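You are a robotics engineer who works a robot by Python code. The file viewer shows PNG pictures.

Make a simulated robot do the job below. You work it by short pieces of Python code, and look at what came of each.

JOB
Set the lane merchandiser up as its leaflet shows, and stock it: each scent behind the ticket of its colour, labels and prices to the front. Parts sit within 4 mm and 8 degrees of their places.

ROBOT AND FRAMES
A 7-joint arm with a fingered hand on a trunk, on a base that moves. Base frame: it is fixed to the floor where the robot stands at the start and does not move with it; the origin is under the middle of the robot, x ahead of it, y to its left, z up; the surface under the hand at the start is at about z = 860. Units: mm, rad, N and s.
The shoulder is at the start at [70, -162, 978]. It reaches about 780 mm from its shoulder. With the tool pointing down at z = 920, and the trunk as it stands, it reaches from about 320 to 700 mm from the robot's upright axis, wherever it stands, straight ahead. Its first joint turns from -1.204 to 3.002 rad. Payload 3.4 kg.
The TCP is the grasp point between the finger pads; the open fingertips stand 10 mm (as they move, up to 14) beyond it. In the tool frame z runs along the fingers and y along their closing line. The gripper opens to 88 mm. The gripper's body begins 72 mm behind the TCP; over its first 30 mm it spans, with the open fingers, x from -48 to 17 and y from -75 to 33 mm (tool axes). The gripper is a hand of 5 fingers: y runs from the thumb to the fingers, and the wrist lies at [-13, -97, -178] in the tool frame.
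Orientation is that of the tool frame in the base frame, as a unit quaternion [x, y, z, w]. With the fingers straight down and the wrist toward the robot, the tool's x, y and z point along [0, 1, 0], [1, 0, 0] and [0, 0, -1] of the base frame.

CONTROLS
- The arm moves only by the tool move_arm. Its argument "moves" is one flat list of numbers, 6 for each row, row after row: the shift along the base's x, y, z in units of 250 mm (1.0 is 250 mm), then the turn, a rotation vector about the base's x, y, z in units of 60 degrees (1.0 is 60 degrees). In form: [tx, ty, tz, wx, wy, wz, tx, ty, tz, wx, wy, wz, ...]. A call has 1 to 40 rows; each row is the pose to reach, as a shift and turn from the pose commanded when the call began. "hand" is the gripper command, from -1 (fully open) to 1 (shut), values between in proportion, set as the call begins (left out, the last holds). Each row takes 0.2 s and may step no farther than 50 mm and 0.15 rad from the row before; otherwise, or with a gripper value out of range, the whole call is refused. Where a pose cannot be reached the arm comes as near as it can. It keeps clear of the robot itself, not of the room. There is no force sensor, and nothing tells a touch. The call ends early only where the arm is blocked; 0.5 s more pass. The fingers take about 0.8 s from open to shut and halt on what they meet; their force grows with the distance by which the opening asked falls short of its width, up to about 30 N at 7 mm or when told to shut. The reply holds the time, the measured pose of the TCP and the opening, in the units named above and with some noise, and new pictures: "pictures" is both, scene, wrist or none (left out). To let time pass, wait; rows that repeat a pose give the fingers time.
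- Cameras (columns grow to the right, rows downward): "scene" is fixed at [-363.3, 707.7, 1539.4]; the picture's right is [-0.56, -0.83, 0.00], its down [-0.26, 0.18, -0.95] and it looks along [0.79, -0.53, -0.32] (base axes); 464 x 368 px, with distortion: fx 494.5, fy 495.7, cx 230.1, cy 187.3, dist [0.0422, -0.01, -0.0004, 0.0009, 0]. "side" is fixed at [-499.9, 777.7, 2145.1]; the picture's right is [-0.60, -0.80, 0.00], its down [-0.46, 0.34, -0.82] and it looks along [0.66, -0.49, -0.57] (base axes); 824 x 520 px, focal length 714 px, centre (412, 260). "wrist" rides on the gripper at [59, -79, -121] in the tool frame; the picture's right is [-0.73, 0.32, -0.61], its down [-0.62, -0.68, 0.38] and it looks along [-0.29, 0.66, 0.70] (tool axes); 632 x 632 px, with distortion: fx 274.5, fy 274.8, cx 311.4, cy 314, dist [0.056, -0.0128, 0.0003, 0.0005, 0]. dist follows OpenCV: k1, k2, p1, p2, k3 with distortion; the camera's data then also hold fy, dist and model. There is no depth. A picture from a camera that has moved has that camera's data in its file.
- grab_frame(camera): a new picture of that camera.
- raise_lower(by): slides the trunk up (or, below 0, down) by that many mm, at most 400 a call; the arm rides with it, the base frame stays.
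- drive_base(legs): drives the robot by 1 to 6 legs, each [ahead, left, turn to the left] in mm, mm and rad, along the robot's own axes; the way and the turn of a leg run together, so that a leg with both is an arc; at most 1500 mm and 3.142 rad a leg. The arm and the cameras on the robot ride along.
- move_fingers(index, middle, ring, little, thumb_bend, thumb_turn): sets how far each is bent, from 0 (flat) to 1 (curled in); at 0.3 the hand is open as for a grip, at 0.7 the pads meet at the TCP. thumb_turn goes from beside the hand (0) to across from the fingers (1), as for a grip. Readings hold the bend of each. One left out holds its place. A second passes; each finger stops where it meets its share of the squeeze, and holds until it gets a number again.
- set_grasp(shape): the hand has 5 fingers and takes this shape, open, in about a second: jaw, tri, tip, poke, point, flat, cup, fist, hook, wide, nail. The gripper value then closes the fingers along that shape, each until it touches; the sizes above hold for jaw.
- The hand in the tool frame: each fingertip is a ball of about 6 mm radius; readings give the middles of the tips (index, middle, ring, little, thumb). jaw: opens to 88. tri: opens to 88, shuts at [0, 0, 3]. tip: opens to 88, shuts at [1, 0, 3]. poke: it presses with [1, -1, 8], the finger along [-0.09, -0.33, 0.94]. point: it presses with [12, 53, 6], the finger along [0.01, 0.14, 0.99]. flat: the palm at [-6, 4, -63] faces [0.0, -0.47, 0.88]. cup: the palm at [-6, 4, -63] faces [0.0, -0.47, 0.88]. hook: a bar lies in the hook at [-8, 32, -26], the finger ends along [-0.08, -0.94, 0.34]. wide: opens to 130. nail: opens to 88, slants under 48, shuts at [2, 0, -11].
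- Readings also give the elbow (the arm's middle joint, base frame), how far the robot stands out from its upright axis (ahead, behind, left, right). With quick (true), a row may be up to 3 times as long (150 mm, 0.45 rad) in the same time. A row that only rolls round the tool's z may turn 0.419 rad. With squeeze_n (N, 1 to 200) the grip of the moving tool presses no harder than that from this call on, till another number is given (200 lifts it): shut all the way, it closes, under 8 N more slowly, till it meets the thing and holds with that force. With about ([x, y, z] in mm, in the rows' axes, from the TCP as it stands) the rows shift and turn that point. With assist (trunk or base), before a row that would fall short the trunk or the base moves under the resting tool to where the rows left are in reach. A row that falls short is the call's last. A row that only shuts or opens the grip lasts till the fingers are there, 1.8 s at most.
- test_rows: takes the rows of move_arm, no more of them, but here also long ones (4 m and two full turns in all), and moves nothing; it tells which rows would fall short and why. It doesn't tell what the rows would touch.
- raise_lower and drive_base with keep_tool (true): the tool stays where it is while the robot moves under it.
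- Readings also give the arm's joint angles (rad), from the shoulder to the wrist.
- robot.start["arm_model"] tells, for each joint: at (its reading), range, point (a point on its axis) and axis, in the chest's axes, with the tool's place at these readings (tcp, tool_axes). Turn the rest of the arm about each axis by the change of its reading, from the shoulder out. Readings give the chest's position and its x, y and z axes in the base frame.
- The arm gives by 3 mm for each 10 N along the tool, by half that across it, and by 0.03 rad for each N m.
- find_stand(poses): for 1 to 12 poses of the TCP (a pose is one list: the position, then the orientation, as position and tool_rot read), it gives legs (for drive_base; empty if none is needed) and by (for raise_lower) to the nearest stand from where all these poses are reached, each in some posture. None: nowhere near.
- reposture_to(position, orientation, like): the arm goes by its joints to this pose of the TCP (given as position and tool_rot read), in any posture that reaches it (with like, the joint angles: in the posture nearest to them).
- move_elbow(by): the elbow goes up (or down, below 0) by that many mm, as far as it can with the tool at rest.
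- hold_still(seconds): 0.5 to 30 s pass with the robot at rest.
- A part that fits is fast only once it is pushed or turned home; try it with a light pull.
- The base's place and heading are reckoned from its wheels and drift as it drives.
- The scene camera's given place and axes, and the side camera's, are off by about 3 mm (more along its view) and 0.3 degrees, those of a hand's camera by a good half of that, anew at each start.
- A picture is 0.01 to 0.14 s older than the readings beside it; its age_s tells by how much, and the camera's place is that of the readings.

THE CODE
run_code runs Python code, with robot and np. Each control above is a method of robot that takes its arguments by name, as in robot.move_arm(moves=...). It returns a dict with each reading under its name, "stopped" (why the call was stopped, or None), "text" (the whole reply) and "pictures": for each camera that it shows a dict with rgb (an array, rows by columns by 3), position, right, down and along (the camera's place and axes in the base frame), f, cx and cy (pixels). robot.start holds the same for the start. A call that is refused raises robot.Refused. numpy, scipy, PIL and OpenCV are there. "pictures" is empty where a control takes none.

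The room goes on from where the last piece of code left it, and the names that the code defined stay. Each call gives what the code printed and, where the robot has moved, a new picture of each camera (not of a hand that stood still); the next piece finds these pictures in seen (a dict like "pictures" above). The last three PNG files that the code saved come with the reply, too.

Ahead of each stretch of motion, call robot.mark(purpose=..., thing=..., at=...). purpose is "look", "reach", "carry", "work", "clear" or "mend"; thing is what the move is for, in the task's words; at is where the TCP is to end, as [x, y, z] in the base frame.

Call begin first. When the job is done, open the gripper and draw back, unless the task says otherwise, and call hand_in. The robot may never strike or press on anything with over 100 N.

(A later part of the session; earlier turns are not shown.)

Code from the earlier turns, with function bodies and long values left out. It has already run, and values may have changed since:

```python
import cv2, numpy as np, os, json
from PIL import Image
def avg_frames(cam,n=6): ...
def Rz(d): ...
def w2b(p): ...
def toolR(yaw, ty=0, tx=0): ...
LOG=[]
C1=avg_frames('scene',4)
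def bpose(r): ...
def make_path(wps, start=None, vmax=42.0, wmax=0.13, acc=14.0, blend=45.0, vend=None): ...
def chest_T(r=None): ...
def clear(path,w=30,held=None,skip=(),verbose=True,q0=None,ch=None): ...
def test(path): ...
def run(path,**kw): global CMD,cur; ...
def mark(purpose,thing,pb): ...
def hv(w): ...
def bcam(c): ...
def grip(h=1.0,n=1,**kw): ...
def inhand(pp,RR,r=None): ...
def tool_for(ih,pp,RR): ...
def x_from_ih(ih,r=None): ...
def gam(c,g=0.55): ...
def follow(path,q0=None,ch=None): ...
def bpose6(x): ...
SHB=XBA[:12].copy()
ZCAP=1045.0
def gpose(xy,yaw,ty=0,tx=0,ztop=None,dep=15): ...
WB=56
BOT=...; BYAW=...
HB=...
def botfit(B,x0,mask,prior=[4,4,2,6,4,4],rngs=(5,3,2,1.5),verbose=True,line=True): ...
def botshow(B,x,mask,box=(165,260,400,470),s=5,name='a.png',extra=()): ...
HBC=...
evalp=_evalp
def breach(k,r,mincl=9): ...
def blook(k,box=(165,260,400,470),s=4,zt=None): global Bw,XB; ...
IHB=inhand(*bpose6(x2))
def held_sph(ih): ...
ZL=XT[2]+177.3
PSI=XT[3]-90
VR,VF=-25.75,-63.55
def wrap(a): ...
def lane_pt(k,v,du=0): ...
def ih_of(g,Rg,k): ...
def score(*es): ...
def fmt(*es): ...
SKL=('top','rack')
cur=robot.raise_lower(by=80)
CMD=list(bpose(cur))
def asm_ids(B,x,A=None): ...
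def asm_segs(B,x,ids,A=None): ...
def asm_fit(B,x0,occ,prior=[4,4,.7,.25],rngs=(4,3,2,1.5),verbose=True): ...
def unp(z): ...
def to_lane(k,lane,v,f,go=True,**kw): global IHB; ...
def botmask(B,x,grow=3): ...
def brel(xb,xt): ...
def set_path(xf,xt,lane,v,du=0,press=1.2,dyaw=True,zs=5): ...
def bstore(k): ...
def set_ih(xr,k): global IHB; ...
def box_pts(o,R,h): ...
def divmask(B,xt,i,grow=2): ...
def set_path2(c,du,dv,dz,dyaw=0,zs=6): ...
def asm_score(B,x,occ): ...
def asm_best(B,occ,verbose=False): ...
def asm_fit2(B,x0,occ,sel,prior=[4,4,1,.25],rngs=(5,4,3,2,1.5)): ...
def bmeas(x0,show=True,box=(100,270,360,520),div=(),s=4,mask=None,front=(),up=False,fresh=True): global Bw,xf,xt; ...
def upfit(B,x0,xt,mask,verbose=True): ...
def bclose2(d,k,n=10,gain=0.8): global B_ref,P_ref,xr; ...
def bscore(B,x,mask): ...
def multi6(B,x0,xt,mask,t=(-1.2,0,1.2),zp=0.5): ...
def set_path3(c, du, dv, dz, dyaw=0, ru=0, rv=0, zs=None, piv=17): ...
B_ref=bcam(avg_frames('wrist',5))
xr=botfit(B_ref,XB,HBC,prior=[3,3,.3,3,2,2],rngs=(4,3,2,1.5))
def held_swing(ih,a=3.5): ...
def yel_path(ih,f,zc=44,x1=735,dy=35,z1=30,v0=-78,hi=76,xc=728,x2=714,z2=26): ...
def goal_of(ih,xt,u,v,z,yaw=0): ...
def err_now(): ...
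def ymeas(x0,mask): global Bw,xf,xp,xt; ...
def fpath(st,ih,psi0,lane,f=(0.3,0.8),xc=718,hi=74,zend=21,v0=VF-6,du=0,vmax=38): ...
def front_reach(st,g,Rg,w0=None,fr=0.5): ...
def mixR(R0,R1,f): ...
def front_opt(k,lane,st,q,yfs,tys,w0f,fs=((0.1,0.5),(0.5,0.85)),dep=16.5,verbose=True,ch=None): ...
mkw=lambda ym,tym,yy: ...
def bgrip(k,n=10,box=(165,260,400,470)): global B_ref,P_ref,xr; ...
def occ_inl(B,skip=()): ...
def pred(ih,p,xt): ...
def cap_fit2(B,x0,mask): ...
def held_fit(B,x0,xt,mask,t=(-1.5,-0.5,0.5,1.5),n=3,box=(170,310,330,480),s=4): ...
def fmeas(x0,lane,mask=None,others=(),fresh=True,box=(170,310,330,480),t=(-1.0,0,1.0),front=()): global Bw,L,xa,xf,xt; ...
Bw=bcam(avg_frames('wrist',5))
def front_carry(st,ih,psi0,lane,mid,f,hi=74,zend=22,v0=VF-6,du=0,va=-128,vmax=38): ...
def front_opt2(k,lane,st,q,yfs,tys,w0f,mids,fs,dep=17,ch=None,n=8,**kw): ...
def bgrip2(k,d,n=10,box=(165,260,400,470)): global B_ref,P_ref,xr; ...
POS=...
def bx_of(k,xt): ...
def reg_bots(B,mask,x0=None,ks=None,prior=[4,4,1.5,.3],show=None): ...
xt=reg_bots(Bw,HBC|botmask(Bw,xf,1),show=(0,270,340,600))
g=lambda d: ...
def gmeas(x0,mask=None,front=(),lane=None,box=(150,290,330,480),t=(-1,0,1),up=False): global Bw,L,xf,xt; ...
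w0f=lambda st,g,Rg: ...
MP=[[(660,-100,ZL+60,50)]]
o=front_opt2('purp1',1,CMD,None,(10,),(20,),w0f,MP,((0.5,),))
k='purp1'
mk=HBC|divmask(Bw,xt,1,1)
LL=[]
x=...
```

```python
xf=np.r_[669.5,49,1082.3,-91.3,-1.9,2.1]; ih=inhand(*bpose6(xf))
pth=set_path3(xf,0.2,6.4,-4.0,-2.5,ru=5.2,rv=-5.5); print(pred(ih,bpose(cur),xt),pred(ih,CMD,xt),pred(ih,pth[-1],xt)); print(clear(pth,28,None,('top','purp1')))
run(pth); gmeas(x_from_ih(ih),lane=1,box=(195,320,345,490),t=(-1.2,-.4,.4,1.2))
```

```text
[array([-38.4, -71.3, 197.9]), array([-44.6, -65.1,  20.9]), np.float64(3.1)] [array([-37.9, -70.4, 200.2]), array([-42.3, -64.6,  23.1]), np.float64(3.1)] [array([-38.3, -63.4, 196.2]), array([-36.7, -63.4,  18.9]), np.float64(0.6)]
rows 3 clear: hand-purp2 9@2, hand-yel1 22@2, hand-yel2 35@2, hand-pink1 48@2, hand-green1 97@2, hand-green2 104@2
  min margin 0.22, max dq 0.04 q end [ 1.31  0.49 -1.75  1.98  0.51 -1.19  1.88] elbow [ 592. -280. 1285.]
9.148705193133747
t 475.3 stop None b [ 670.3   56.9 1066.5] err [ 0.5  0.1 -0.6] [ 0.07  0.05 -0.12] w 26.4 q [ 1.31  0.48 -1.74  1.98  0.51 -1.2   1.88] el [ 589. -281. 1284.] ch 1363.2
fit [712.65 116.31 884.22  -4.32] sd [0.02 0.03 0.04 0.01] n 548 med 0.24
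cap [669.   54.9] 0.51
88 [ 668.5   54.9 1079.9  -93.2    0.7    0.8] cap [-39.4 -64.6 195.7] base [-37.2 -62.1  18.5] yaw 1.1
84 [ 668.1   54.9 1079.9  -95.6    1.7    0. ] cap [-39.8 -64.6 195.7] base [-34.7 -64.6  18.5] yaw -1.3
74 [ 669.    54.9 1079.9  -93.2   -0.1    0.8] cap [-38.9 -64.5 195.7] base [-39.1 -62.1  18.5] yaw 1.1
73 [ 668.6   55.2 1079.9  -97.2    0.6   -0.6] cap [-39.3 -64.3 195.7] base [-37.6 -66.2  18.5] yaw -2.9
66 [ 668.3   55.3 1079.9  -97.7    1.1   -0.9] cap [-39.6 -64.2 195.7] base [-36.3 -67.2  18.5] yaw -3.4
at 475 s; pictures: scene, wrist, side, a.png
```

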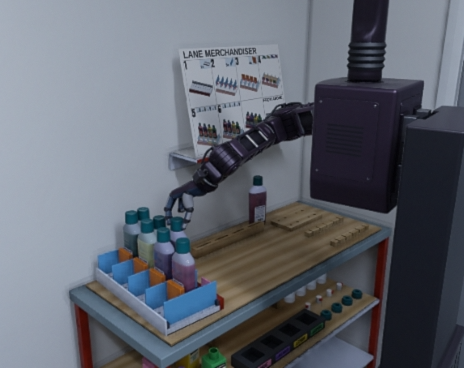

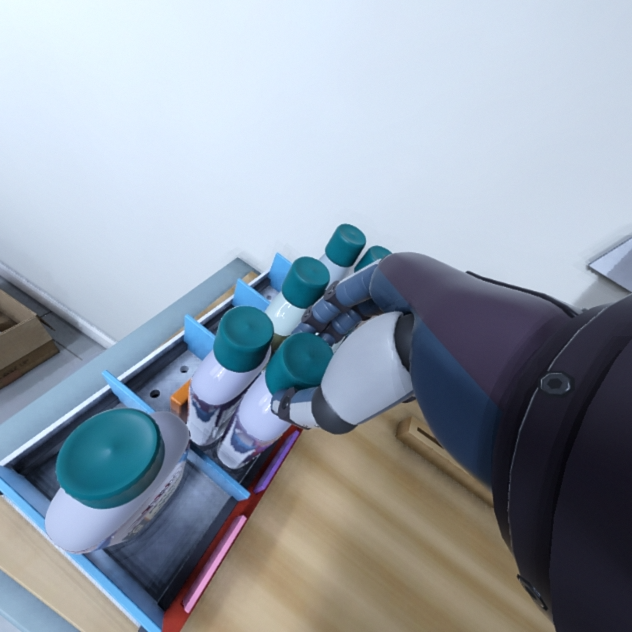

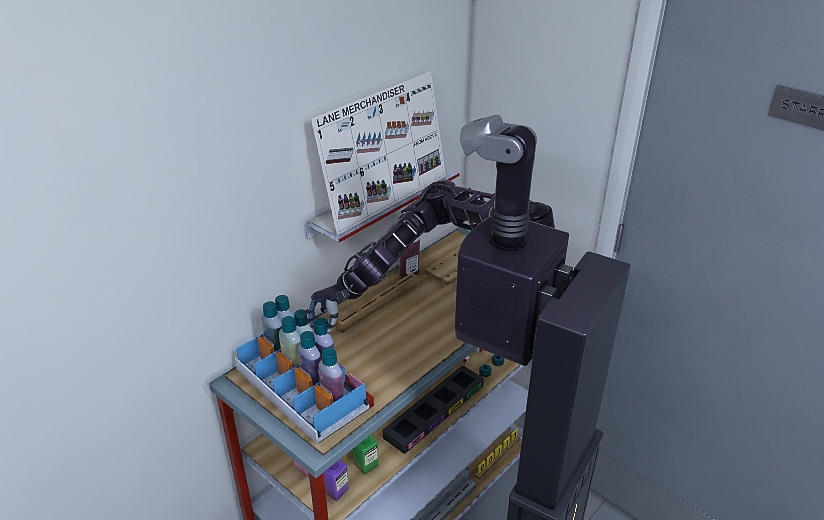

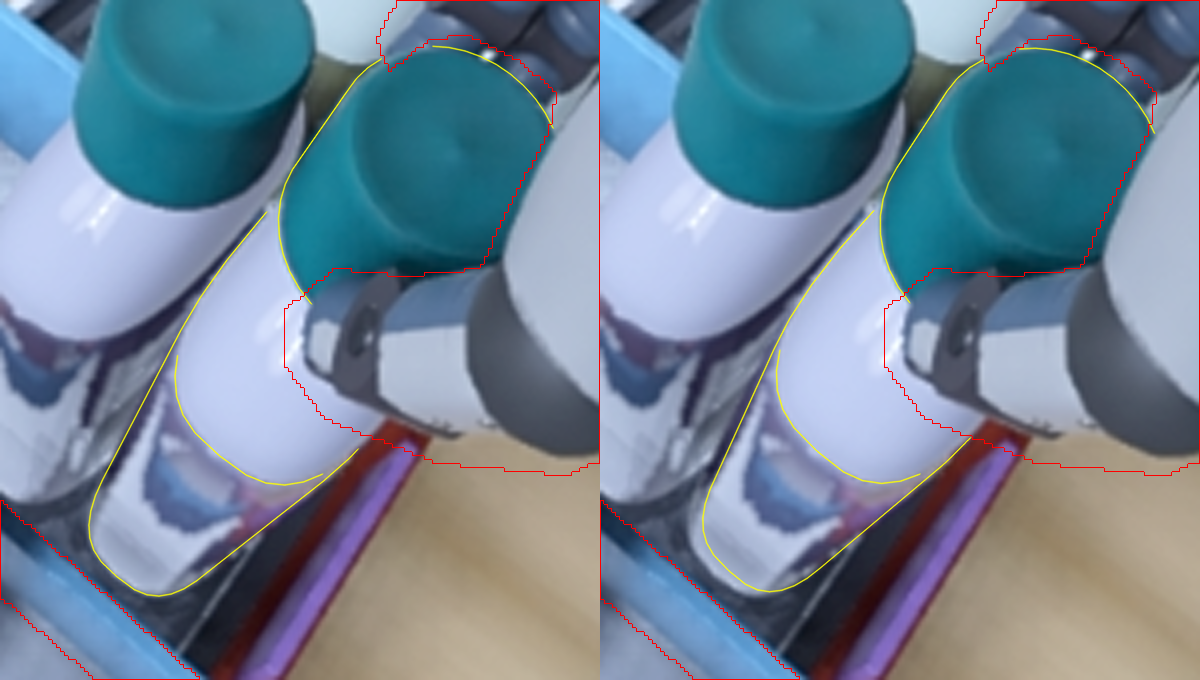

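```python
ih=inhand(*bpose6(xf)); pth=set_path3(xf,-0.7,-0.5,-20.2,-0.6,ru=-0.8,rv=-1.0,zs=16); print(pred(ih,pth[-1],xt),[round(p[0][2]-CMD[0][2],1) for p in pth])
run(pth); gmeas(x_from_ih(ih),lane=1,box=(195,320,345,490),t=(-1,0,1))
```

```text
[array([-40.5, -65.1, 176.1]), array([-39. , -63.9,  -1.1]), np.float64(0.6)] [np.float64(-2.2), np.float64(-8.6), np.float64(-14.3), np.float64(-18.0), np.float64(-20.2)]
t 476.6 stop None b [ 669.8   54.2 1048.7] err [ 0.6 -2.2  1.8] [ 0.09  0.16 -0.04] w 26.4 q [ 1.26  0.48 -1.75  1.95  0.47 -1.19  1.89] el [ 587. -277. 1274.] ch 1363.3
fit [713.01 117.89 883.55  -4.25] sd [0.02 0.02 0.03 0.01] n 684 med 0.25
cap [667.6  55.5] 0.42
86 [ 666.7   55.4 1062.2  -97.5    1.6    0.1] cap [-41.6 -65.8 178.6] base [-36.6 -65.7   1.4] yaw -3.3
79 [ 667.6   55.1 1062.2  -94.3    0.3    1.1] cap [-40.7 -66.  178.6] base [-39.7 -62.4   1.4] yaw -0.0
59 [ 667.    55.5 1062.2  -97.2    0.8   -0.7] cap [-41.3 -65.7 178.6] base [-39.1 -67.8   1.4] yaw -3.0
53 [ 667.6   55.2 1062.2  -93.8   -1.5   -0.3] cap [-40.7 -65.9 178.6] base [-45.3 -66.9   1.4] yaw 0.4
52 [ 667.6   55.2 1062.2  -93.4   -2.2   -0.4] cap [-40.7 -65.9 178.6] base [-47.4 -67.3   1.5] yaw 0.9
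at 477 s; pictures: scene, wrist, side, a.png
```

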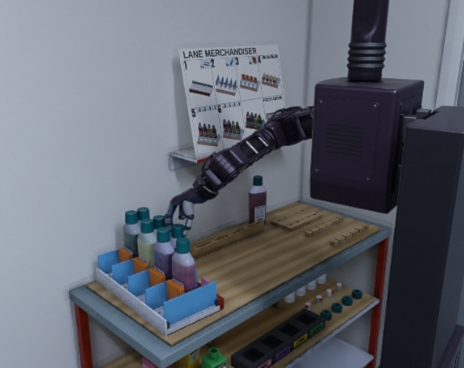

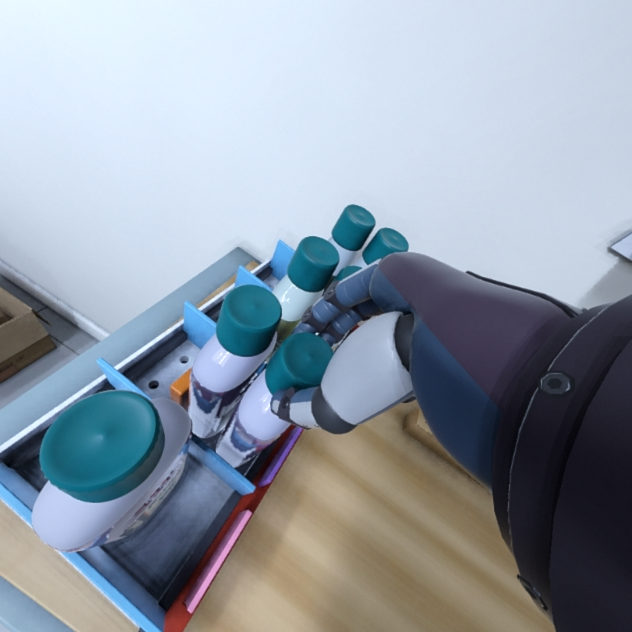

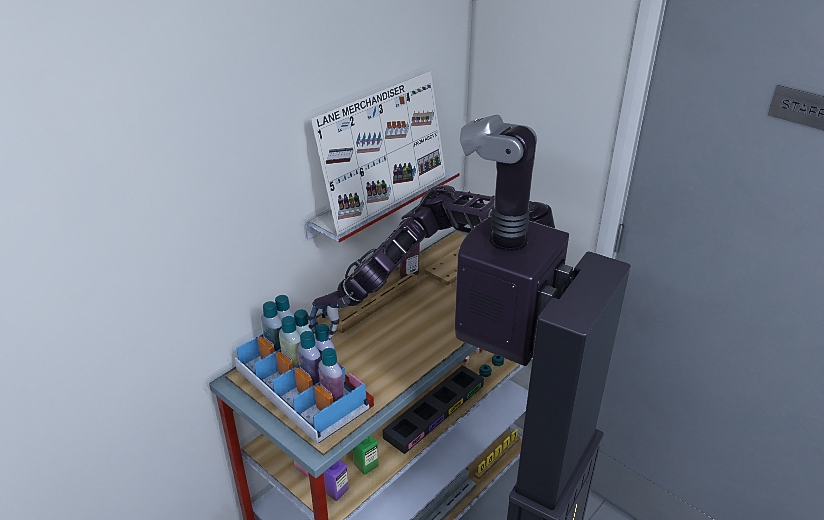

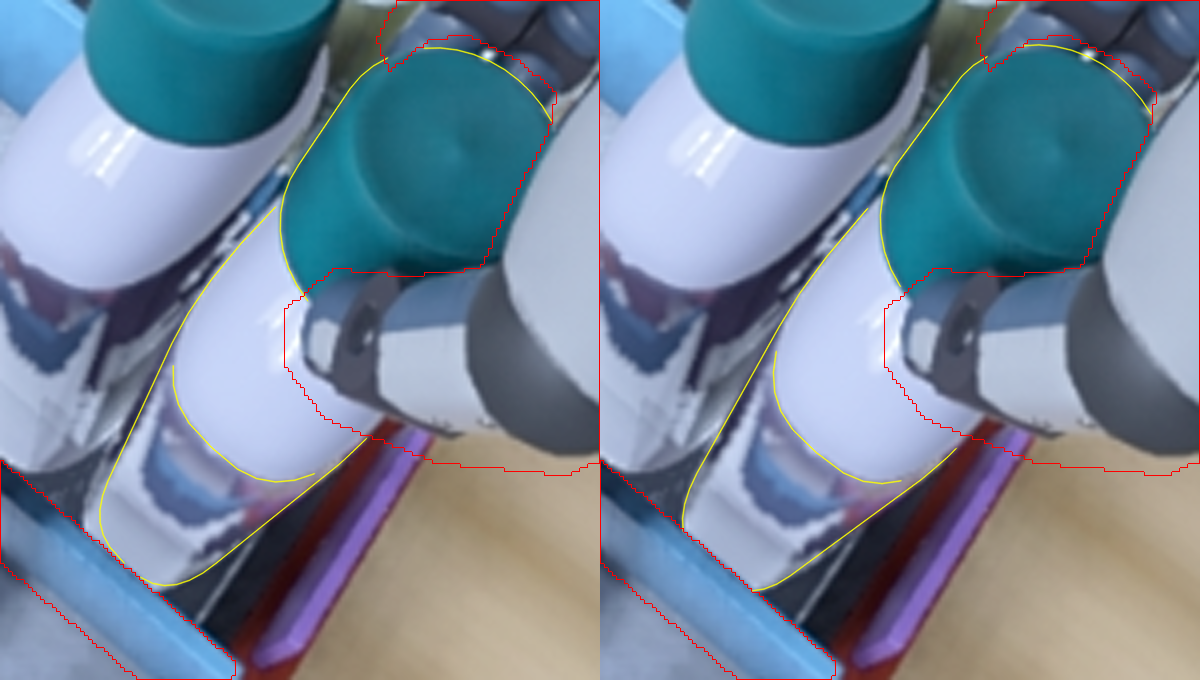

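```python
mark('clear','Lavender bottle',CMD[0]+[0,0,40]); grip(hv(50))
gmeas(np.r_[668.5,58,1061.5,-94.3,0,0],mask=HB,lane=1,up=True,box=(195,320,345,490)); bstore('purp1'); r_=brel(xf,xt); POS['purp1']=(r_[1][0],r_[1][1],r_[2])
```

```text
t 478.1 stop None b [ 668.4   54.9 1048.2] err [-0.8 -1.5  1.3] [ 0.17  0.24 -0.02] w 51.6 q [ 1.26  0.48 -1.75  1.95  0.47 -1.18  1.88] el [ 586. -279. 1269.] ch 1363.2
  tips [[6.8, 30.7, 3.8], [-8.4, 31.1, 3.6], [-21.2, -6.0, -48.1], [-30.8, -7.2, -51.6], [0.4, -31.7, 3.0]] [0.47, 0.47, 0.96, 0.96, 0.46, 1.0]
fit [713.53 118.47 884.77  -4.3 ] sd [0.02 0.03 0.03 0.01] n 660 med 0.25
[(91, [-38.9, -62.5], -0.9), (91, [-38.9, -62.5], -0.9), (89, [-38.9, -62.5], 0.1), (87, [-38.9, -62.5], 0.3), (52, [-41.5, -62.4], 1.1), (33, [-41.9, -64.9], 1.3)]
purp1 [668.1  58.1] -95.2
at 478 s; pictures: scene, wrist, side, a.png
```

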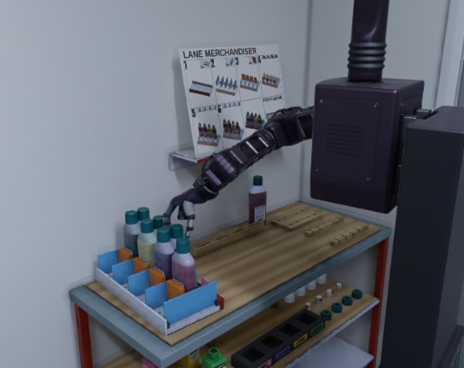

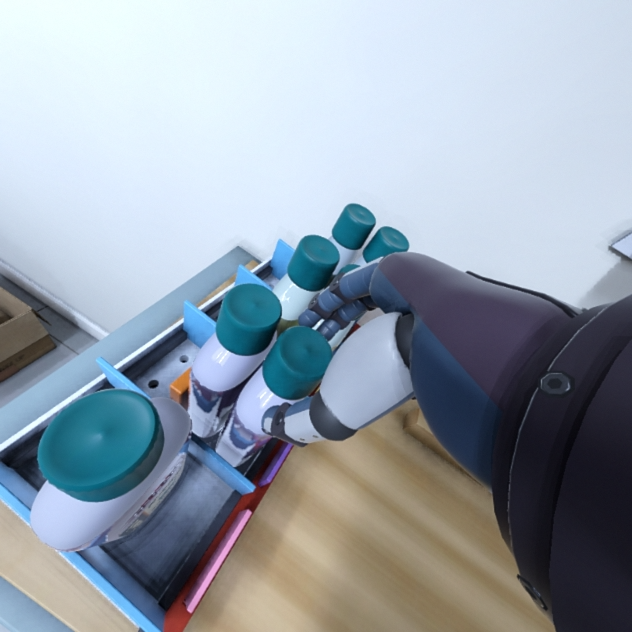

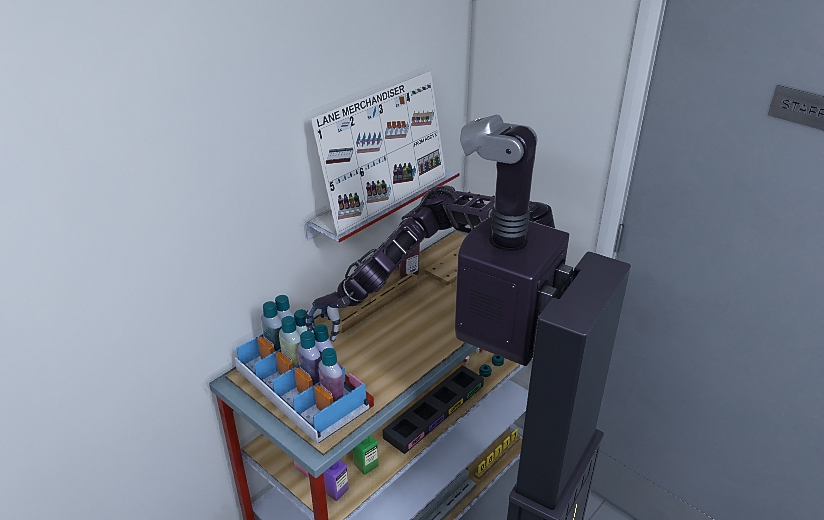

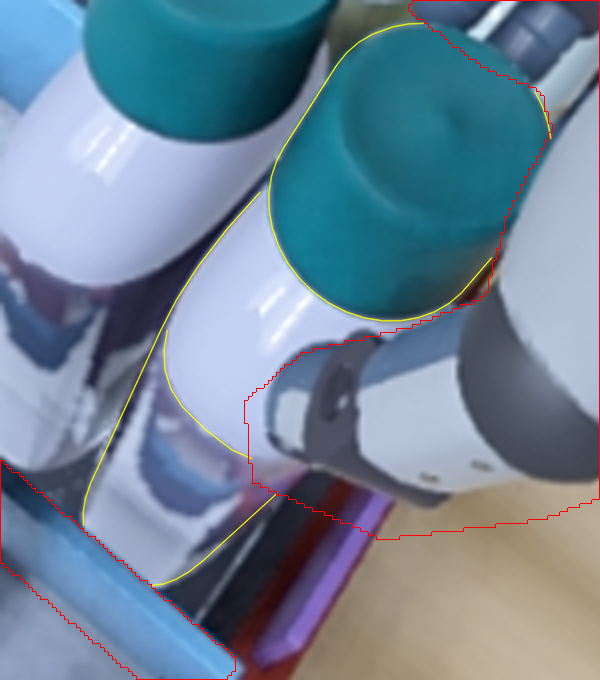

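```python
k='pink2'; Bs_=bcam(avg_frames('side',4)); Bc_=bcam(avg_frames('scene',4))
for B in (Bs_,Bc_):
    x=botfit(B,np.r_[BOT[k],ZCAP,BYAW[k]],np.zeros(B['rgb'].shape[:2],bool),prior=[2,2,1,2],rngs=(2,1.5,1.2,1))
def p2_reach(st,g,Rg,ym=45,tym=-15):
    d=Rg[:,2].copy(); d[2]=0; d/=np.linalg.norm(d)
    return make_path([(np.r_[st[0][:2]+[0,-5],1094],st[1],20),(np.array([690,-230,1085.]),toolR(ym,tym),80),(g-d*95+[0,0,32],Rg,40),(g-d*28+[0,0,12],Rg,12),(g,Rg)],start=st,acc=13,vend=(25,12))
def p2_out(st,ih,psi0,xy,turn,lift=25,dy=-24):
    b=(st[0]+st[1]@ih[0])[:2]; P=lambda p,fr,z: tool_for(ih,np.r_[p,z],Rz(psi0+turn*fr)); pre=[(st[0]+[0,0,2.5],st[1])]
    w=[P(b+[0,dy*.35],0,ZCAP+lift*.85)+(8,),P(b+[-3,dy],0,ZCAP+lift)+(8,),P((755,b[1]+dy),0.1,ZCAP+lift+6)+(25,),P(xy,1,ZCAP+lift-4)+(14,),P(xy,1,ZCAP-1)]
    return pre+make_path(w,start=pre[0],acc=10,vmax=34,vend=(10,6))
R1=[]
for y0 in (66,76,86):
  for ty in (-58,-66):
    g,Rg=gpose(BOT[k],y0,ty,dep=16); r=p2_reach(CMD,g,Rg); e1=evalp(r[3:],WB,None,('top',k),follow(r[:3])[-1][0])
    if e1 is None: print(y0,ty,'no reach'); continue
    ih=ih_of(g,Rg,k); c=p2_out((g,Rg),ih,BYAW[k],(660,-330),-15); e2=evalp(c[3:],28,held_sph(ih),SKL+(k,),e1['qe'])
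    print(y0,ty,fmt(e1,e2) if e2 else e1,e1['qe'])
```

```text
fit [ 836.35 -431.01 1045.08  -20.69] sd [0.55 0.6  0.49 1.07] n 128 med 0.2
fit [ 839.56 -430.95 1044.42   -9.29] sd [0.7  0.77 0.36 0.77] n 209 med 0.19
66 -58 | cl 40 ledge m 0.27 dq 0.53 n 18 | cl 9 blk m 0.27 dq 0.49 n 11 [ 1.25  1.22 -2.02  1.25 -1.79 -0.33  2.23]
66 -66 | cl 43 yel1 m 0.27 dq 0.34 n 19 | cl 9 blk m 0.16 dq 0.30 n 11 [ 1.23  1.2  -2.1   1.26 -1.54 -0.51  1.93]
76 -58 | cl 40 ledge m 0.27 dq 1.12 n 18 | cl 9 blk m 0.19 dq 0.58 n 11 [ 1.25  1.19 -2.05  1.09 -2.35 -0.5   2.73]
76 -66 | cl 46 yel1 m 0.27 dq 0.59 n 19 | cl 9 blk m 0.32 dq 0.36 n 11 [ 1.25  1.16 -2.17  1.1  -1.99 -0.63  2.35]
86 -58 | cl 37 ledge m 0.00 dq 0.25 n 19 | cl 9 blk m 0.20 dq 0.59 n 11 [ 1.33  1.08 -2.32  0.87  0.77  0.81 -0.3 ]
86 -66 | cl 44 yel1 m 0.27 dq 1.08 n 20 | cl 9 blk m 0.32 dq 0.37 n 11 [ 1.17  1.11 -2.11  0.87 -2.33 -0.83  2.64]
at 478 s; pictures: none, as the robot has not moved
```

```python
R1=[]
for y0 in (40,50,60):
  for ty in (-54,-62,-70):
    g,Rg=gpose(BOT[k],y0,ty,dep=16); rs=[]
    for ym,tym in((25,-15),(35,-30),(45,-15)):
        r=p2_reach(CMD,g,Rg,ym,tym); e1=evalp(r[3:],WB,None,('top',k),follow(r[:3])[-1][0])
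        if e1: rs.append((score(e1),(ym,tym),e1,r))
    if not rs: print(y0,ty,'no reach'); continue
    _,mid,e1,r=max(rs,key=lambda x:x[0]); ih=ih_of(g,Rg,k)
    for turn in (0,-12):
        c=p2_out((g,Rg),ih,BYAW[k],(665,-350),turn); e2=evalp(c[3:],28,held_sph(ih),SKL+(k,),e1['qe']); eh=evalp(c,28,None,('top',k),e1['qe'])
        print(y0,ty,mid,turn,fmt(e1,e2) if e2 else e1,None if eh is None else (eh['cl'],eh['k']),e1['qe'],None if e2 is None else e2['qe'])
```

```text
40 -54 (45, -15) 0 | cl 21 ledge m 0.26 dq 0.20 n 17 | cl 9 blk m 0.24 dq 0.14 n 11 (11, 'ledge') [ 1.37  1.15 -2.1   1.44 -0.24 -0.55  1.01] [ 1.29  1.35 -2.23  2.2  -0.4  -1.18  0.98]
40 -54 (45, -15) -12 {'cl': 21, 'k': 'ledge', 'm': np.float64(0.26), 'dq': np.float64(0.2), 'q2': np.float64(1.28), 'n': 17, 'qe': array([ 1.37,  1.15, -2.1 ,  1.44, -0.24, -0.55,  1.01])} None [ 1.37  1.15 -2.1   1.44 -0.24 -0.55  1.01] None
40 -62 (45, -15) 0 | cl 28 ledge m 0.26 dq 0.20 n 18 | cl 9 blk m 0.07 dq 0.13 n 11 (22, 'ledge') [ 1.33  1.12 -2.14  1.45 -0.39 -0.71  1.09] [ 1.2   1.28 -2.23  2.17 -0.51 -1.35  0.97]
40 -62 (45, -15) -12 {'cl': 28, 'k': 'ledge', 'm': np.float64(0.26), 'dq': np.float64(0.2), 'q2': np.float64(1.27), 'n': 18, 'qe': array([ 1.33,  1.12, -2.14,  1.45, -0.39, -0.71,  1.09])} None [ 1.33  1.12 -2.14  1.45 -0.39 -0.71  1.09] None
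40 -70 (45, -15) 0 {'cl': 34, 'k': 'ledge', 'm': np.float64(0.26), 'dq': np.float64(0.2), 'q2': np.float64(1.27), 'n': 19, 'qe': array([ 1.3 ,  1.07, -2.18,  1.43, -0.49, -0.87,  1.13])} None [ 1.3   1.07 -2.18  1.43 -0.49 -0.87  1.13] None
40 -70 (45, -15) -12 {'cl': 34, 'k': 'ledge', 'm': np.float64(0.26), 'dq': np.float64(0.2), 'q2': np.float64(1.27), 'n': 19, 'qe': array([ 1.3 ,  1.07, -2.18,  1.43, -0.49, -0.87,  1.13])} None [ 1.3   1.07 -2.18  1.43 -0.49 -0.87  1.13] None
50 -54 (45, -15) 0 | cl 29 ledge m 0.26 dq 0.21 n 17 | cl 9 blk m 0.30 dq 0.14 n 11 (14, 'ledge') [ 1.28  1.21 -1.98  1.39 -0.54 -0.34  1.15] [ 1.24  1.44 -2.18  2.17 -0.55 -0.94  0.95]
50 -54 (45, -15) -12 | cl 29 ledge m 0.26 dq 0.21 n 17 | cl 9 blk m 0.20 dq 0.18 n 11 (14, 'ledge') [ 1.28  1.21 -1.98  1.39 -0.54 -0.34  1.15] [ 1.24  1.34 -2.17  2.2  -0.37 -1.22  0.97]
50 -62 (45, -15) 0 | cl 37 ledge m 0.26 dq 0.20 n 18 | cl 9 blk m 0.30 dq 0.13 n 11 (24, 'ledge') [ 1.27  1.18 -2.07  1.41 -0.7  -0.53  1.25] [ 1.18  1.38 -2.22  2.15 -0.68 -1.12  0.97]
50 -62 (45, -15) -12 | cl 37 ledge m 0.26 dq 0.20 n 18 | cl 9 blk m 0.04 dq 0.18 n 11 (24, 'ledge') [ 1.27  1.18 -2.07  1.41 -0.7  -0.53  1.25] [ 1.15  1.27 -2.17  2.17 -0.48 -1.38  0.95]
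50 -70 (45, -15) 0 | cl 43 yel1 m 0.27 dq 0.20 n 19 | cl 9 blk m 0.13 dq 0.13 n 11 (35, 'ledge') [ 1.25  1.14 -2.13  1.4  -0.79 -0.71  1.28] [ 1.11  1.3  -2.23  2.11 -0.79 -1.29  0.96]
50 -70 (45, -15) -12 {'cl': 43, 'k': 'yel1', 'm': np.float64(0.27), 'dq': np.float64(0.2), 'q2': np.float64(1.32), 'n': 19, 'qe': array([ 1.25,  1.14, -2.13,  1.4 , -0.79, -0.71,  1.28])} None [ 1.25  1.14 -2.13  1.4  -0.79 -0.71  1.28] None
60 -54 (45, -15) 0 | cl 33 ledge m 0.27 dq 0.36 n 17 | cl 9 blk m 0.36 dq 0.59 n 11 (15, 'ledge') [ 0.98  1.25 -1.58  1.31 -1.4  -0.11  1.79] [ 0.72  1.53 -1.64  2.11 -0.73 -0.68  0.98]
60 -54 (45, -15) -12 | cl 33 ledge m 0.27 dq 0.36 n 17 | cl 9 blk m 0.30 dq 0.69 n 11 (15, 'ledge') [ 0.98  1.25 -1.58  1.31 -1.4  -0.11  1.79] [ 0.82  1.45 -1.73  2.18 -0.51 -0.95  0.88]
60 -62 (45, -15) 0 | cl 42 ledge m 0.27 dq 0.30 n 18 | cl 9 blk m 0.37 dq 0.17 n 11 (26, 'ledge') [ 1.21  1.22 -1.99  1.33 -1.23 -0.39  1.67] [ 1.12  1.46 -2.15  2.1  -0.89 -0.88  1.04]
60 -62 (45, -15) -12 | cl 42 ledge m 0.27 dq 0.30 n 18 | cl 9 blk m 0.26 dq 0.23 n 11 (26, 'ledge') [ 1.21  1.22 -1.99  1.33 -1.23 -0.39  1.67] [ 1.11  1.37 -2.14  2.16 -0.65 -1.15  0.95]
60 -70 (45, -15) 0 | cl 44 yel1 m 0.27 dq 0.24 n 19 | cl 9 blk m 0.32 dq 0.13 n 11 (37, 'ledge') [ 1.22  1.18 -2.1   1.32 -1.19 -0.6   1.59] [ 1.11  1.39 -2.24  2.06 -1.   -1.08  1.04]
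60 -70 (45, -15) -12 | cl 44 yel1 m 0.27 dq 0.24 n 19 | cl 9 blk m 0.09 dq 0.18 n 11 (37, 'ledge') [ 1.22  1.18 -2.1   1.32 -1.19 -0.6   1.59] [ 1.07  1.29 -2.18  2.12 -0.75 -1.32  0.94]
at 478 s; pictures: none, as the robot has not moved
```

```python
def regrip(st,xy,y2,ty2,dep=17):
    g,Rg=gpose(xy,y2,ty2,dep=dep); R1_=mixR(st[1],Rg,0.12); R2_=mixR(st[1],Rg,0.85); c=np.r_[xy,ZCAP-16]
    return make_path([(st[0]-st[1][:,2]*10+[0,0,18],R1_,8),(g+[0,0,24],R2_,10),(g,Rg)],start=st,acc=12,wmax=0.145,vend=(20,12)),g,Rg
def chain(y0,ty,xy,turn,yf,ty2,ch=None,verbose=False):
    k='pink2'; b0=list(BOT[k]); p0=BYAW[k]; g,Rg=gpose(b0,y0,ty,dep=16); r=p2_reach(CMD,g,Rg); key=(y0,ty)
    if key not in C1: C1[key]=evalp(r[3:],WB,None,('top',k),follow(r[:3])[-1][0])
    e1=C1[key]
    if e1 is None: return None
    ih=ih_of(g,Rg,k); c=p2_out((g,Rg),ih,p0,xy,turn); key=(y0,ty,xy,turn)
    if key not in C1: C1[key]=evalp(c[3:],28,held_sph(ih),SKL+(k,),e1['qe'])
    e2=C1[key]
    if e2 is None: return None
    try:
        BOT[k]=list(xy); BYAW[k]=p0+turn; r2,g2,R2=regrip(c[-1],xy,yf-wrap(PSI-BYAW[k]),ty2); e3=evalp(r2,WB,None,('top',k),e2['qe'])
        if e3 is None: return None
        ih2=ih_of(g2,R2,k); c2=front_carry((g2,R2),ih2,BYAW[k],0,[(625,-110,ZL+58,50)],(0.55,),du=-1.5); m=len(c2)-6; fin=tool_for(ih2,np.r_[lane_pt(0,VF),ZL],Rz(PSI))
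        e4=evalp(c2[2:m],28,held_sph(ih2),SKL+(k,),e3['qe']); e5=None if e4 is None else evalp(c2[m:]+[fin],46,None,('top',k),e4['qe'])
        return None if e5 is None else (e1,e2,e3,e4,e5)
    finally: BOT[k]=b0; BYAW[k]=p0
C1={}; R2=[]
for y0,ty in ((60,-62),(66,-66)):
  for xy in ((660,-370),(690,-330)):
    for turn in (-8,-16):
      for yf,ty2 in ((12,14),(12,22),(18,8),(18,16),(4,24)):
        e=chain(y0,ty,xy,turn,yf,ty2)
        if e: R2.append((min(x['m'] for x in e),(y0,ty,xy,turn,yf,ty2),e))
R2.sort(key=lambda x:-x[0])
for s_,tag,e in R2[:10]: print(tag,fmt(*e[1:]))
```

```text
(60, -62, (690, -330), -16, 18, 16) | cl 9 blk m 0.16 dq 0.26 n 11 | cl 0 ledge m 0.14 dq 0.50 n 15 | cl 12 ledge m 0.13 dq 0.66 n 12 | cl 8 pink1 m 0.16 dq 0.10 n 7
(60, -62, (690, -330), -16, 12, 22) | cl 9 blk m 0.16 dq 0.26 n 11 | cl -9 ledge m 0.07 dq 0.45 n 16 | cl 6 ledge m 0.11 dq 0.81 n 12 | cl 11 pink1 m 0.13 dq 0.11 n 7
(66, -66, (690, -330), -16, 18, 16) | cl 9 blk m 0.21 dq 0.32 n 11 | cl 0 ledge m 0.15 dq 0.56 n 15 | cl 12 ledge m 0.07 dq 0.76 n 12 | cl 8 pink1 m 0.17 dq 0.10 n 7
(66, -66, (690, -330), -8, 18, 8) | cl 9 blk m 0.38 dq 0.28 n 11 | cl 13 ledge m 0.22 dq 0.67 n 15 | cl 15 div0 m 0.12 dq 0.65 n 12 | cl 8 pink1 m 0.06 dq 0.10 n 7
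(60, -62, (660, -370), -16, 18, 16) | cl 9 blk m 0.23 dq 0.23 n 10 | cl 28 ledge m 0.06 dq 0.55 n 15 | cl 15 div0 m 0.07 dq 0.43 n 13 | cl 8 pink1 m 0.05 dq 0.10 n 7
(60, -62, (690, -330), -8, 12, 14) | cl 9 blk m 0.34 dq 0.23 n 11 | cl 4 ledge m 0.16 dq 0.54 n 15 | cl 15 ledge m 0.11 dq 0.65 n 12 | cl 11 pink1 m 0.05 dq 0.10 n 7
(60, -62, (690, -330), -8, 18, 8) | cl 9 blk m 0.34 dq 0.23 n 11 | cl 13 ledge m 0.21 dq 0.63 n 14 | cl 15 div0 m 0.12 dq 0.61 n 12 | cl 8 pink1 m 0.05 dq 0.10 n 7
(66, -66, (690, -330), -16, 12, 14) | cl 9 blk m 0.21 dq 0.32 n 11 | cl 16 ledge m 0.24 dq 0.54 n 15 | cl 16 div0 m 0.10 dq 0.65 n 12 | cl 11 pink1 m 0.05 dq 0.10 n 7
(66, -66, (690, -330), -16, 18, 8) | cl 9 blk m 0.21 dq 0.32 n 11 | cl 25 ledge m 0.24 dq 0.56 n 15 | cl 16 div0 m 0.11 dq 0.59 n 12 | cl 8 pink1 m 0.05 dq 0.09 n 7
(60, -62, (690, -330), -16, 18, 8) | cl 9 blk m 0.16 dq 0.26 n 11 | cl 25 ledge m 0.20 dq 0.54 n 14 | cl 16 div0 m 0.11 dq 0.54 n 12 | cl 8 pink1 m 0.04 dq 0.10 n 7
at 478 s; pictures: none, as the robot has not moved
```

```python
print(cur['text'][-900:])
seen_=[]
for c_,_ in LOG:
    p_=tuple(np.round(w2b(c_['chest position'])[:2]/8)*8)
    if not seen_ or np.abs(np.array(seen_[-1])-p_).max()>12: seen_.append(p_)
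print(seen_)
```

```text
time_s: 478.1
position: [645.3, 182.5, 1048.2]
tool_rot: [0.574, 0.804, 0.094, -0.122]
grip_width: 51.6
shape: tri
bend: [0.47, 0.47, 0.96, 0.96, 0.46, 1.0]
fingertips: [[6.8, 30.7, 3.8], [-8.4, 31.1, 3.6], [-21.2, -6.0, -48.1], [-30.8, -7.2, -51.6], [0.4, -31.7, 3.0]]
joint angles: [1.262, 0.476, -1.747, 1.946, 0.471, -1.185, 1.885]
elbow: [628.8, -161.2, 1269.2]
joints allow a turn about the tool's z of: [2.269, -6.283]
trunk travel left (down, up): [-851.0, 89.0]
robot x, y, heading: [211.5, -24.2, 0.371]
stands out: [538.0, 261.0, 261.0, 341.0]
chest position: [211.2, -25.0, 1363.2]
chest axes: [[0.9322, 0.362, -0.0009], [-0.362, 0.9322, 0.0012], [0.0012, -0.0008, 1.0]]
[(np.float64(200.0), np.float64(120.0)), (np.float64(88.0), np.float64(-8.0)), (np.float64(200.0), np.float64(-64.0))]
at 478 s; pictures: none, as the robot has not moved
```

```python
def chain2(y0,ty,xy,turn,yf,ty2,sh):
    k='pink2'; b0=list(BOT[k]); p0=BYAW[k]; g,Rg=gpose(b0,y0,ty,dep=16); r=p2_reach(CMD,g,Rg); key=(y0,ty)
    if key not in C1: C1[key]=evalp(r[3:],WB,None,('top',k),follow(r[:3])[-1][0])
    e1=C1[key]
    if e1 is None: return None
    ih=ih_of(g,Rg,k); c=p2_out((g,Rg),ih,p0,xy,turn); key=(y0,ty,xy,turn)
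    if key not in C1: C1[key]=evalp(c[3:],28,held_sph(ih),SKL+(k,),e1['qe'])
    e2=C1[key]
    if e2 is None: return None
    try:
        BOT[k]=list(xy); BYAW[k]=p0+turn; r2,g2,R2=regrip(c[-1],xy,yf-wrap(PSI-BYAW[k]),ty2); e3=evalp(r2,WB,None,('top',k),e2['qe'])
        if e3 is None: return None
        ih2=ih_of(g2,R2,k); o_,Rc=chest_T(); s3=np.r_[sh,0]; ch=(o_+s3,Rc); st=(g2+s3+[0,0,25],R2)
        c2=last_carry(st,ih2,BYAW[k]); m=len(c2)-6; fin=tool_for(ih2,np.r_[lane_pt(0,VF),ZL],Rz(PSI))
        e4=evalp(c2[:m],28,held_sph(ih2),SKL+(k,),e3['qe'],ch); e5=None if e4 is None else evalp(c2[m:]+[fin],46,None,('top',k),e4['qe'],ch)
        return None if e5 is None else (e1,e2,e3,e4,e5)
    finally: BOT[k]=b0; BYAW[k]=p0
def last_carry(st,ih,psi0,du=-1.5,hi=74,zend=22,v0=VF-6):
    turn=wrap(PSI-psi0); P=lambda xy,fr,z: tool_for(ih,np.r_[xy,z],Rz(psi0+turn*fr))
    w=[P(lane_pt(0,-135,du+8),0.85,ZL+hi)+(30,),P(lane_pt(0,v0,du),1,ZL+hi)+(16,),P(lane_pt(0,v0,du),1,ZL+zend)]
    return make_path(w,start=st,acc=10,vmax=36,wmax=0.115,vend=(55,16))
R2=[]
for y0,ty in ((60,-62),(54,-60)):
  for xy in ((680,-375),):
    for turn in (-5,-12):
      for yf,ty2 in ((-16,0),(-8,0),(0,0),(-16,10),(-8,10)):
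        for sh in ((-6,190),(-20,220)):
          e=chain2(y0,ty,xy,turn,yf,ty2,sh)
          if e: R2.append((score(*e[2:]),(y0,ty,xy,turn,yf,ty2,sh),e))
R2.sort(key=lambda x:-x[0])
for s_,tag,e in R2[:12]: print(round(s_,2),tag,fmt(*e[1:]))
```

```text
at 478 s; pictures: none, as the robot has not moved
```

```python
k='pink2'; g,Rg=gpose(BOT[k],60,-62,dep=16); e1=C1[(60,-62)]; e2=C1[(60,-62,(680,-375),-12)]; print(e1,e2)
ih=ih_of(g,Rg,k); c=p2_out((g,Rg),ih,BYAW[k],(680,-375),-12)
r2,g2,R2_=regrip(c[-1],(680,-375),64,0); F=follow(r2,e2['qe'])
for (p,R),f in zip(r2,F): print(p.round(),None if f[0] is None else (np.round(f[0],2),round(f[1],2),round(f[3],2)))
ih2=(R2_.T@(np.r_[680,-375,ZCAP]-g2),R2_.T@Rz(-22)); o_,Rc=chest_T(); s3=np.array([-6,190,0]); ch=(o_+s3,Rc); st=(g2+s3+[0,0,25],R2_); c2=last_carry(st,ih2,-22)
for (p,R),f in zip(c2,follow(c2,F[-1][0],ch)): print(p.round(),None if f[0] is None else (np.round(f[0],2),round(f[1],2),round(f[3],2)))
```

```text
{'cl': 42, 'k': 'ledge', 'm': np.float64(0.27), 'dq': np.float64(0.3), 'q2': np.float64(1.44), 'n': 18, 'qe': array([ 1.21,  1.22, -1.99,  1.33, -1.23, -0.39,  1.67])} {'cl': 9, 'k': 'blk', 'm': np.float64(0.38), 'dq': np.float64(0.24), 'q2': np.float64(1.53), 'n': 10, 'qe': array([ 1.14,  1.41, -2.13,  2.08, -0.67, -1.04,  0.99])}
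[ 677. -372. 1033.] (array([ 1.16,  1.43, -2.12,  2.1 , -0.64, -1.  ,  0.97]), np.float64(0.41), np.float64(0.04))
[ 674. -369. 1044.] (array([ 1.2 ,  1.49, -2.1 ,  2.15, -0.55, -0.91,  0.91]), np.float64(0.37), np.float64(0.1))
[ 672. -368. 1052.] (array([ 1.26,  1.56, -2.07,  2.17, -0.39, -0.75,  0.81]), np.float64(0.34), np.float64(0.16))
[ 674. -369. 1053.] (array([ 1.31,  1.6 , -2.01,  2.13, -0.12, -0.55,  0.64]), np.float64(0.38), np.float64(0.27))
[ 675. -371. 1053.] (array([ 1.32,  1.62, -1.93,  2.07,  0.32, -0.4 ,  0.29]), np.float64(0.44), np.float64(0.45))
[ 677. -372. 1054.] (array([ 1.28,  1.61, -1.82,  1.98,  0.98, -0.35, -0.27]), np.float64(0.53), np.float64(0.66))
[ 678. -373. 1054.] (array([ 1.28,  1.59, -1.77,  1.87,  1.58, -0.42, -0.78]), np.float64(0.64), np.float64(0.6))
[ 679. -375. 1055.] (array([ 1.3 ,  1.55, -1.75,  1.75,  1.93, -0.56, -1.05]), np.float64(0.77), np.float64(0.35))
[ 680. -375. 1048.] (array([ 1.29,  1.5 , -1.75,  1.64,  2.11, -0.65, -1.19]), np.float64(0.76), np.float64(0.18))
[ 680. -375. 1040.] (array([ 1.27,  1.46, -1.75,  1.57,  2.2 , -0.7 , -1.26]), np.float64(0.66), np.float64(0.09))
[ 680. -375. 1034.] (array([ 1.26,  1.44, -1.75,  1.51,  2.26, -0.74, -1.31]), np.float64(0.6), np.float64(0.06))
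[ 680. -375. 1031.] (array([ 1.25,  1.42, -1.75,  1.48,  2.3 , -0.76, -1.34]), np.float64(0.57), np.float64(0.03))
[ 673. -182. 1057.] (array([ 1.31,  1.46, -1.73,  1.55,  2.22, -0.8 , -1.22]), np.float64(0.61), np.float64(0.11))
[ 669. -175. 1060.] (array([ 1.32,  1.49, -1.74,  1.62,  2.16, -0.75, -1.12]), np.float64(0.66), np.float64(0.1))
[ 663. -162. 1065.] (array([ 1.33,  1.52, -1.75,  1.72,  2.05, -0.68, -0.93]), np.float64(0.73), np.float64(0.19))
[ 655. -145. 1071.] (array([ 1.35,  1.55, -1.75,  1.85,  1.84, -0.61, -0.63]), np.float64(0.66), np.float64(0.3))
[ 647. -127. 1078.] (array([ 1.35,  1.58, -1.75,  1.99,  1.57, -0.58, -0.26]), np.float64(0.53), np.float64(0.37))
[ 638. -109. 1085.] (array([ 1.36,  1.59, -1.74,  2.11,  1.28, -0.6 ,  0.14]), np.float64(0.4), np.float64(0.39))
[ 630.  -91. 1092.] (array([ 1.36,  1.58, -1.74,  2.23,  1.03, -0.67,  0.49]), np.float64(0.29), np.float64(0.36))
[ 621.  -73. 1099.] (array([ 1.37,  1.55, -1.74,  2.33,  0.85, -0.8 ,  0.8 ]), np.float64(0.18), np.float64(0.3))
[ 613.  -54. 1106.] (array([ 1.37,  1.51, -1.73,  2.43,  0.72, -0.95,  1.05]), np.float64(0.09), np.float64(0.25))
[ 604.  -36. 1113.] (array([ 1.37,  1.43, -1.72,  2.51,  0.65, -1.13,  1.27]), np.float64(0.0), np.float64(0.22))
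[ 596.  -17. 1120.] None
[ 591.   10. 1123.] None
[ 590.   36. 1124.] None
[ 589.   52. 1120.] None
[ 589.   57. 1106.] None
[ 589.   57. 1090.] None
[ 589.   57. 1077.] None
[ 589.   57. 1072.] None
at 478 s; pictures: none, as the robot has not moved
```

```python
R2=[]
for y0,ty in ((60,-62),):
  for xy in ((690,-380),):
    for turn in (-12,):
      for yf,ty2 in ((-12,0),(-4,0),(4,0),(-12,10),(-4,10),(4,10)):
        for sh in ((-70,80),(-70,150),(-110,80),(-110,150),(-110,210)):
          e=chain2(y0,ty,xy,turn,yf,ty2,sh)
          if e: R2.append((min(x['m'] for x in e[2:]),(y0,ty,xy,turn,yf,ty2,sh),e))
R2.sort(key=lambda x:-x[0])
for s_,tag,e in R2[:16]: print(round(s_,2),tag,fmt(*e[1:]))
```

```text
0.25 (60, -62, (690, -380), -12, -4, 10, (-110, 210)) | cl 9 blk m 0.41 dq 0.24 n 10 | cl 45 ledge m 0.35 dq 0.60 n 14 | cl 20 div1 m 0.33 dq 0.35 n 12 | cl 17 purp1 m 0.25 dq 0.18 n 7
0.22 (60, -62, (690, -380), -12, 4, 10, (-110, 150)) | cl 9 blk m 0.41 dq 0.24 n 10 | cl 35 ledge m 0.23 dq 0.67 n 14 | cl 20 div1 m 0.22 dq 0.38 n 12 | cl 15 pink1 m 0.27 dq 0.17 n 7
0.22 (60, -62, (690, -380), -12, 4, 10, (-110, 210)) | cl 9 blk m 0.41 dq 0.24 n 10 | cl 35 ledge m 0.23 dq 0.67 n 14 | cl 20 div1 m 0.22 dq 0.34 n 12 | cl 15 pink1 m 0.32 dq 0.21 n 7
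0.18 (60, -62, (690, -380), -12, 4, 10, (-110, 80)) | cl 9 blk m 0.41 dq 0.24 n 10 | cl 35 ledge m 0.23 dq 0.67 n 14 | cl 20 div1 m 0.22 dq 0.43 n 12 | cl 15 pink1 m 0.18 dq 0.14 n 7
0.16 (60, -62, (690, -380), -12, 4, 10, (-70, 150)) | cl 9 blk m 0.41 dq 0.24 n 10 | cl 35 ledge m 0.23 dq 0.67 n 14 | cl 20 div1 m 0.20 dq 0.39 n 12 | cl 15 pink1 m 0.16 dq 0.17 n 7
0.14 (60, -62, (690, -380), -12, 4, 0, (-110, 210)) | cl 9 blk m 0.41 dq 0.24 n 10 | cl 57 ledge m 0.38 dq 0.73 n 13 | cl 20 div1 m 0.33 dq 0.33 n 12 | cl 15 pink1 m 0.14 dq 0.16 n 7
0.14 (60, -62, (690, -380), -12, -4, 10, (-110, 150)) | cl 9 blk m 0.41 dq 0.24 n 10 | cl 45 ledge m 0.35 dq 0.60 n 14 | cl 20 div1 m 0.33 dq 0.39 n 12 | cl 17 purp1 m 0.14 dq 0.15 n 7
0.13 (60, -62, (690, -380), -12, -12, 10, (-110, 210)) | cl 9 blk m 0.41 dq 0.24 n 10 | cl 53 ledge m 0.37 dq 0.58 n 14 | cl 20 div1 m 0.31 dq 0.36 n 12 | cl 17 purp1 m 0.13 dq 0.16 n 7
0.06 (60, -62, (690, -380), -12, -4, 10, (-110, 80)) | cl 9 blk m 0.41 dq 0.24 n 10 | cl 45 ledge m 0.35 dq 0.60 n 14 | cl 20 div1 m 0.21 dq 0.44 n 12 | cl 17 purp1 m 0.06 dq 0.13 n 7
0.05 (60, -62, (690, -380), -12, 4, 10, (-70, 80)) | cl 9 blk m 0.41 dq 0.24 n 10 | cl 35 ledge m 0.23 dq 0.67 n 14 | cl 20 div1 m 0.22 dq 0.45 n 12 | cl 15 pink1 m 0.05 dq 0.13 n 7
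0.04 (60, -62, (690, -380), -12, 4, 0, (-110, 150)) | cl 9 blk m 0.41 dq 0.24 n 10 | cl 57 ledge m 0.38 dq 0.73 n 13 | cl 20 div1 m 0.21 dq 0.37 n 12 | cl 15 pink1 m 0.04 dq 0.14 n 7
0.03 (60, -62, (690, -380), -12, -4, 0, (-110, 210)) | cl 9 blk m 0.41 dq 0.24 n 10 | cl 59 ledge m 0.38 dq 0.63 n 13 | cl 20 div1 m 0.22 dq 0.35 n 12 | cl 17 purp1 m 0.03 dq 0.15 n 7
0.03 (60, -62, (690, -380), -12, -4, 10, (-70, 150)) | cl 9 blk m 0.41 dq 0.24 n 10 | cl 45 ledge m 0.35 dq 0.60 n 14 | cl 20 div1 m 0.17 dq 0.40 n 12 | cl 17 purp1 m 0.03 dq 0.15 n 7
0.02 (60, -62, (690, -380), -12, -12, 10, (-110, 150)) | cl 9 blk m 0.41 dq 0.24 n 10 | cl 53 ledge m 0.37 dq 0.58 n 14 | cl 20 div1 m 0.20 dq 0.41 n 12 | cl 17 purp1 m 0.02 dq 0.14 n 7
at 478 s; pictures: none, as the robot has not moved
```

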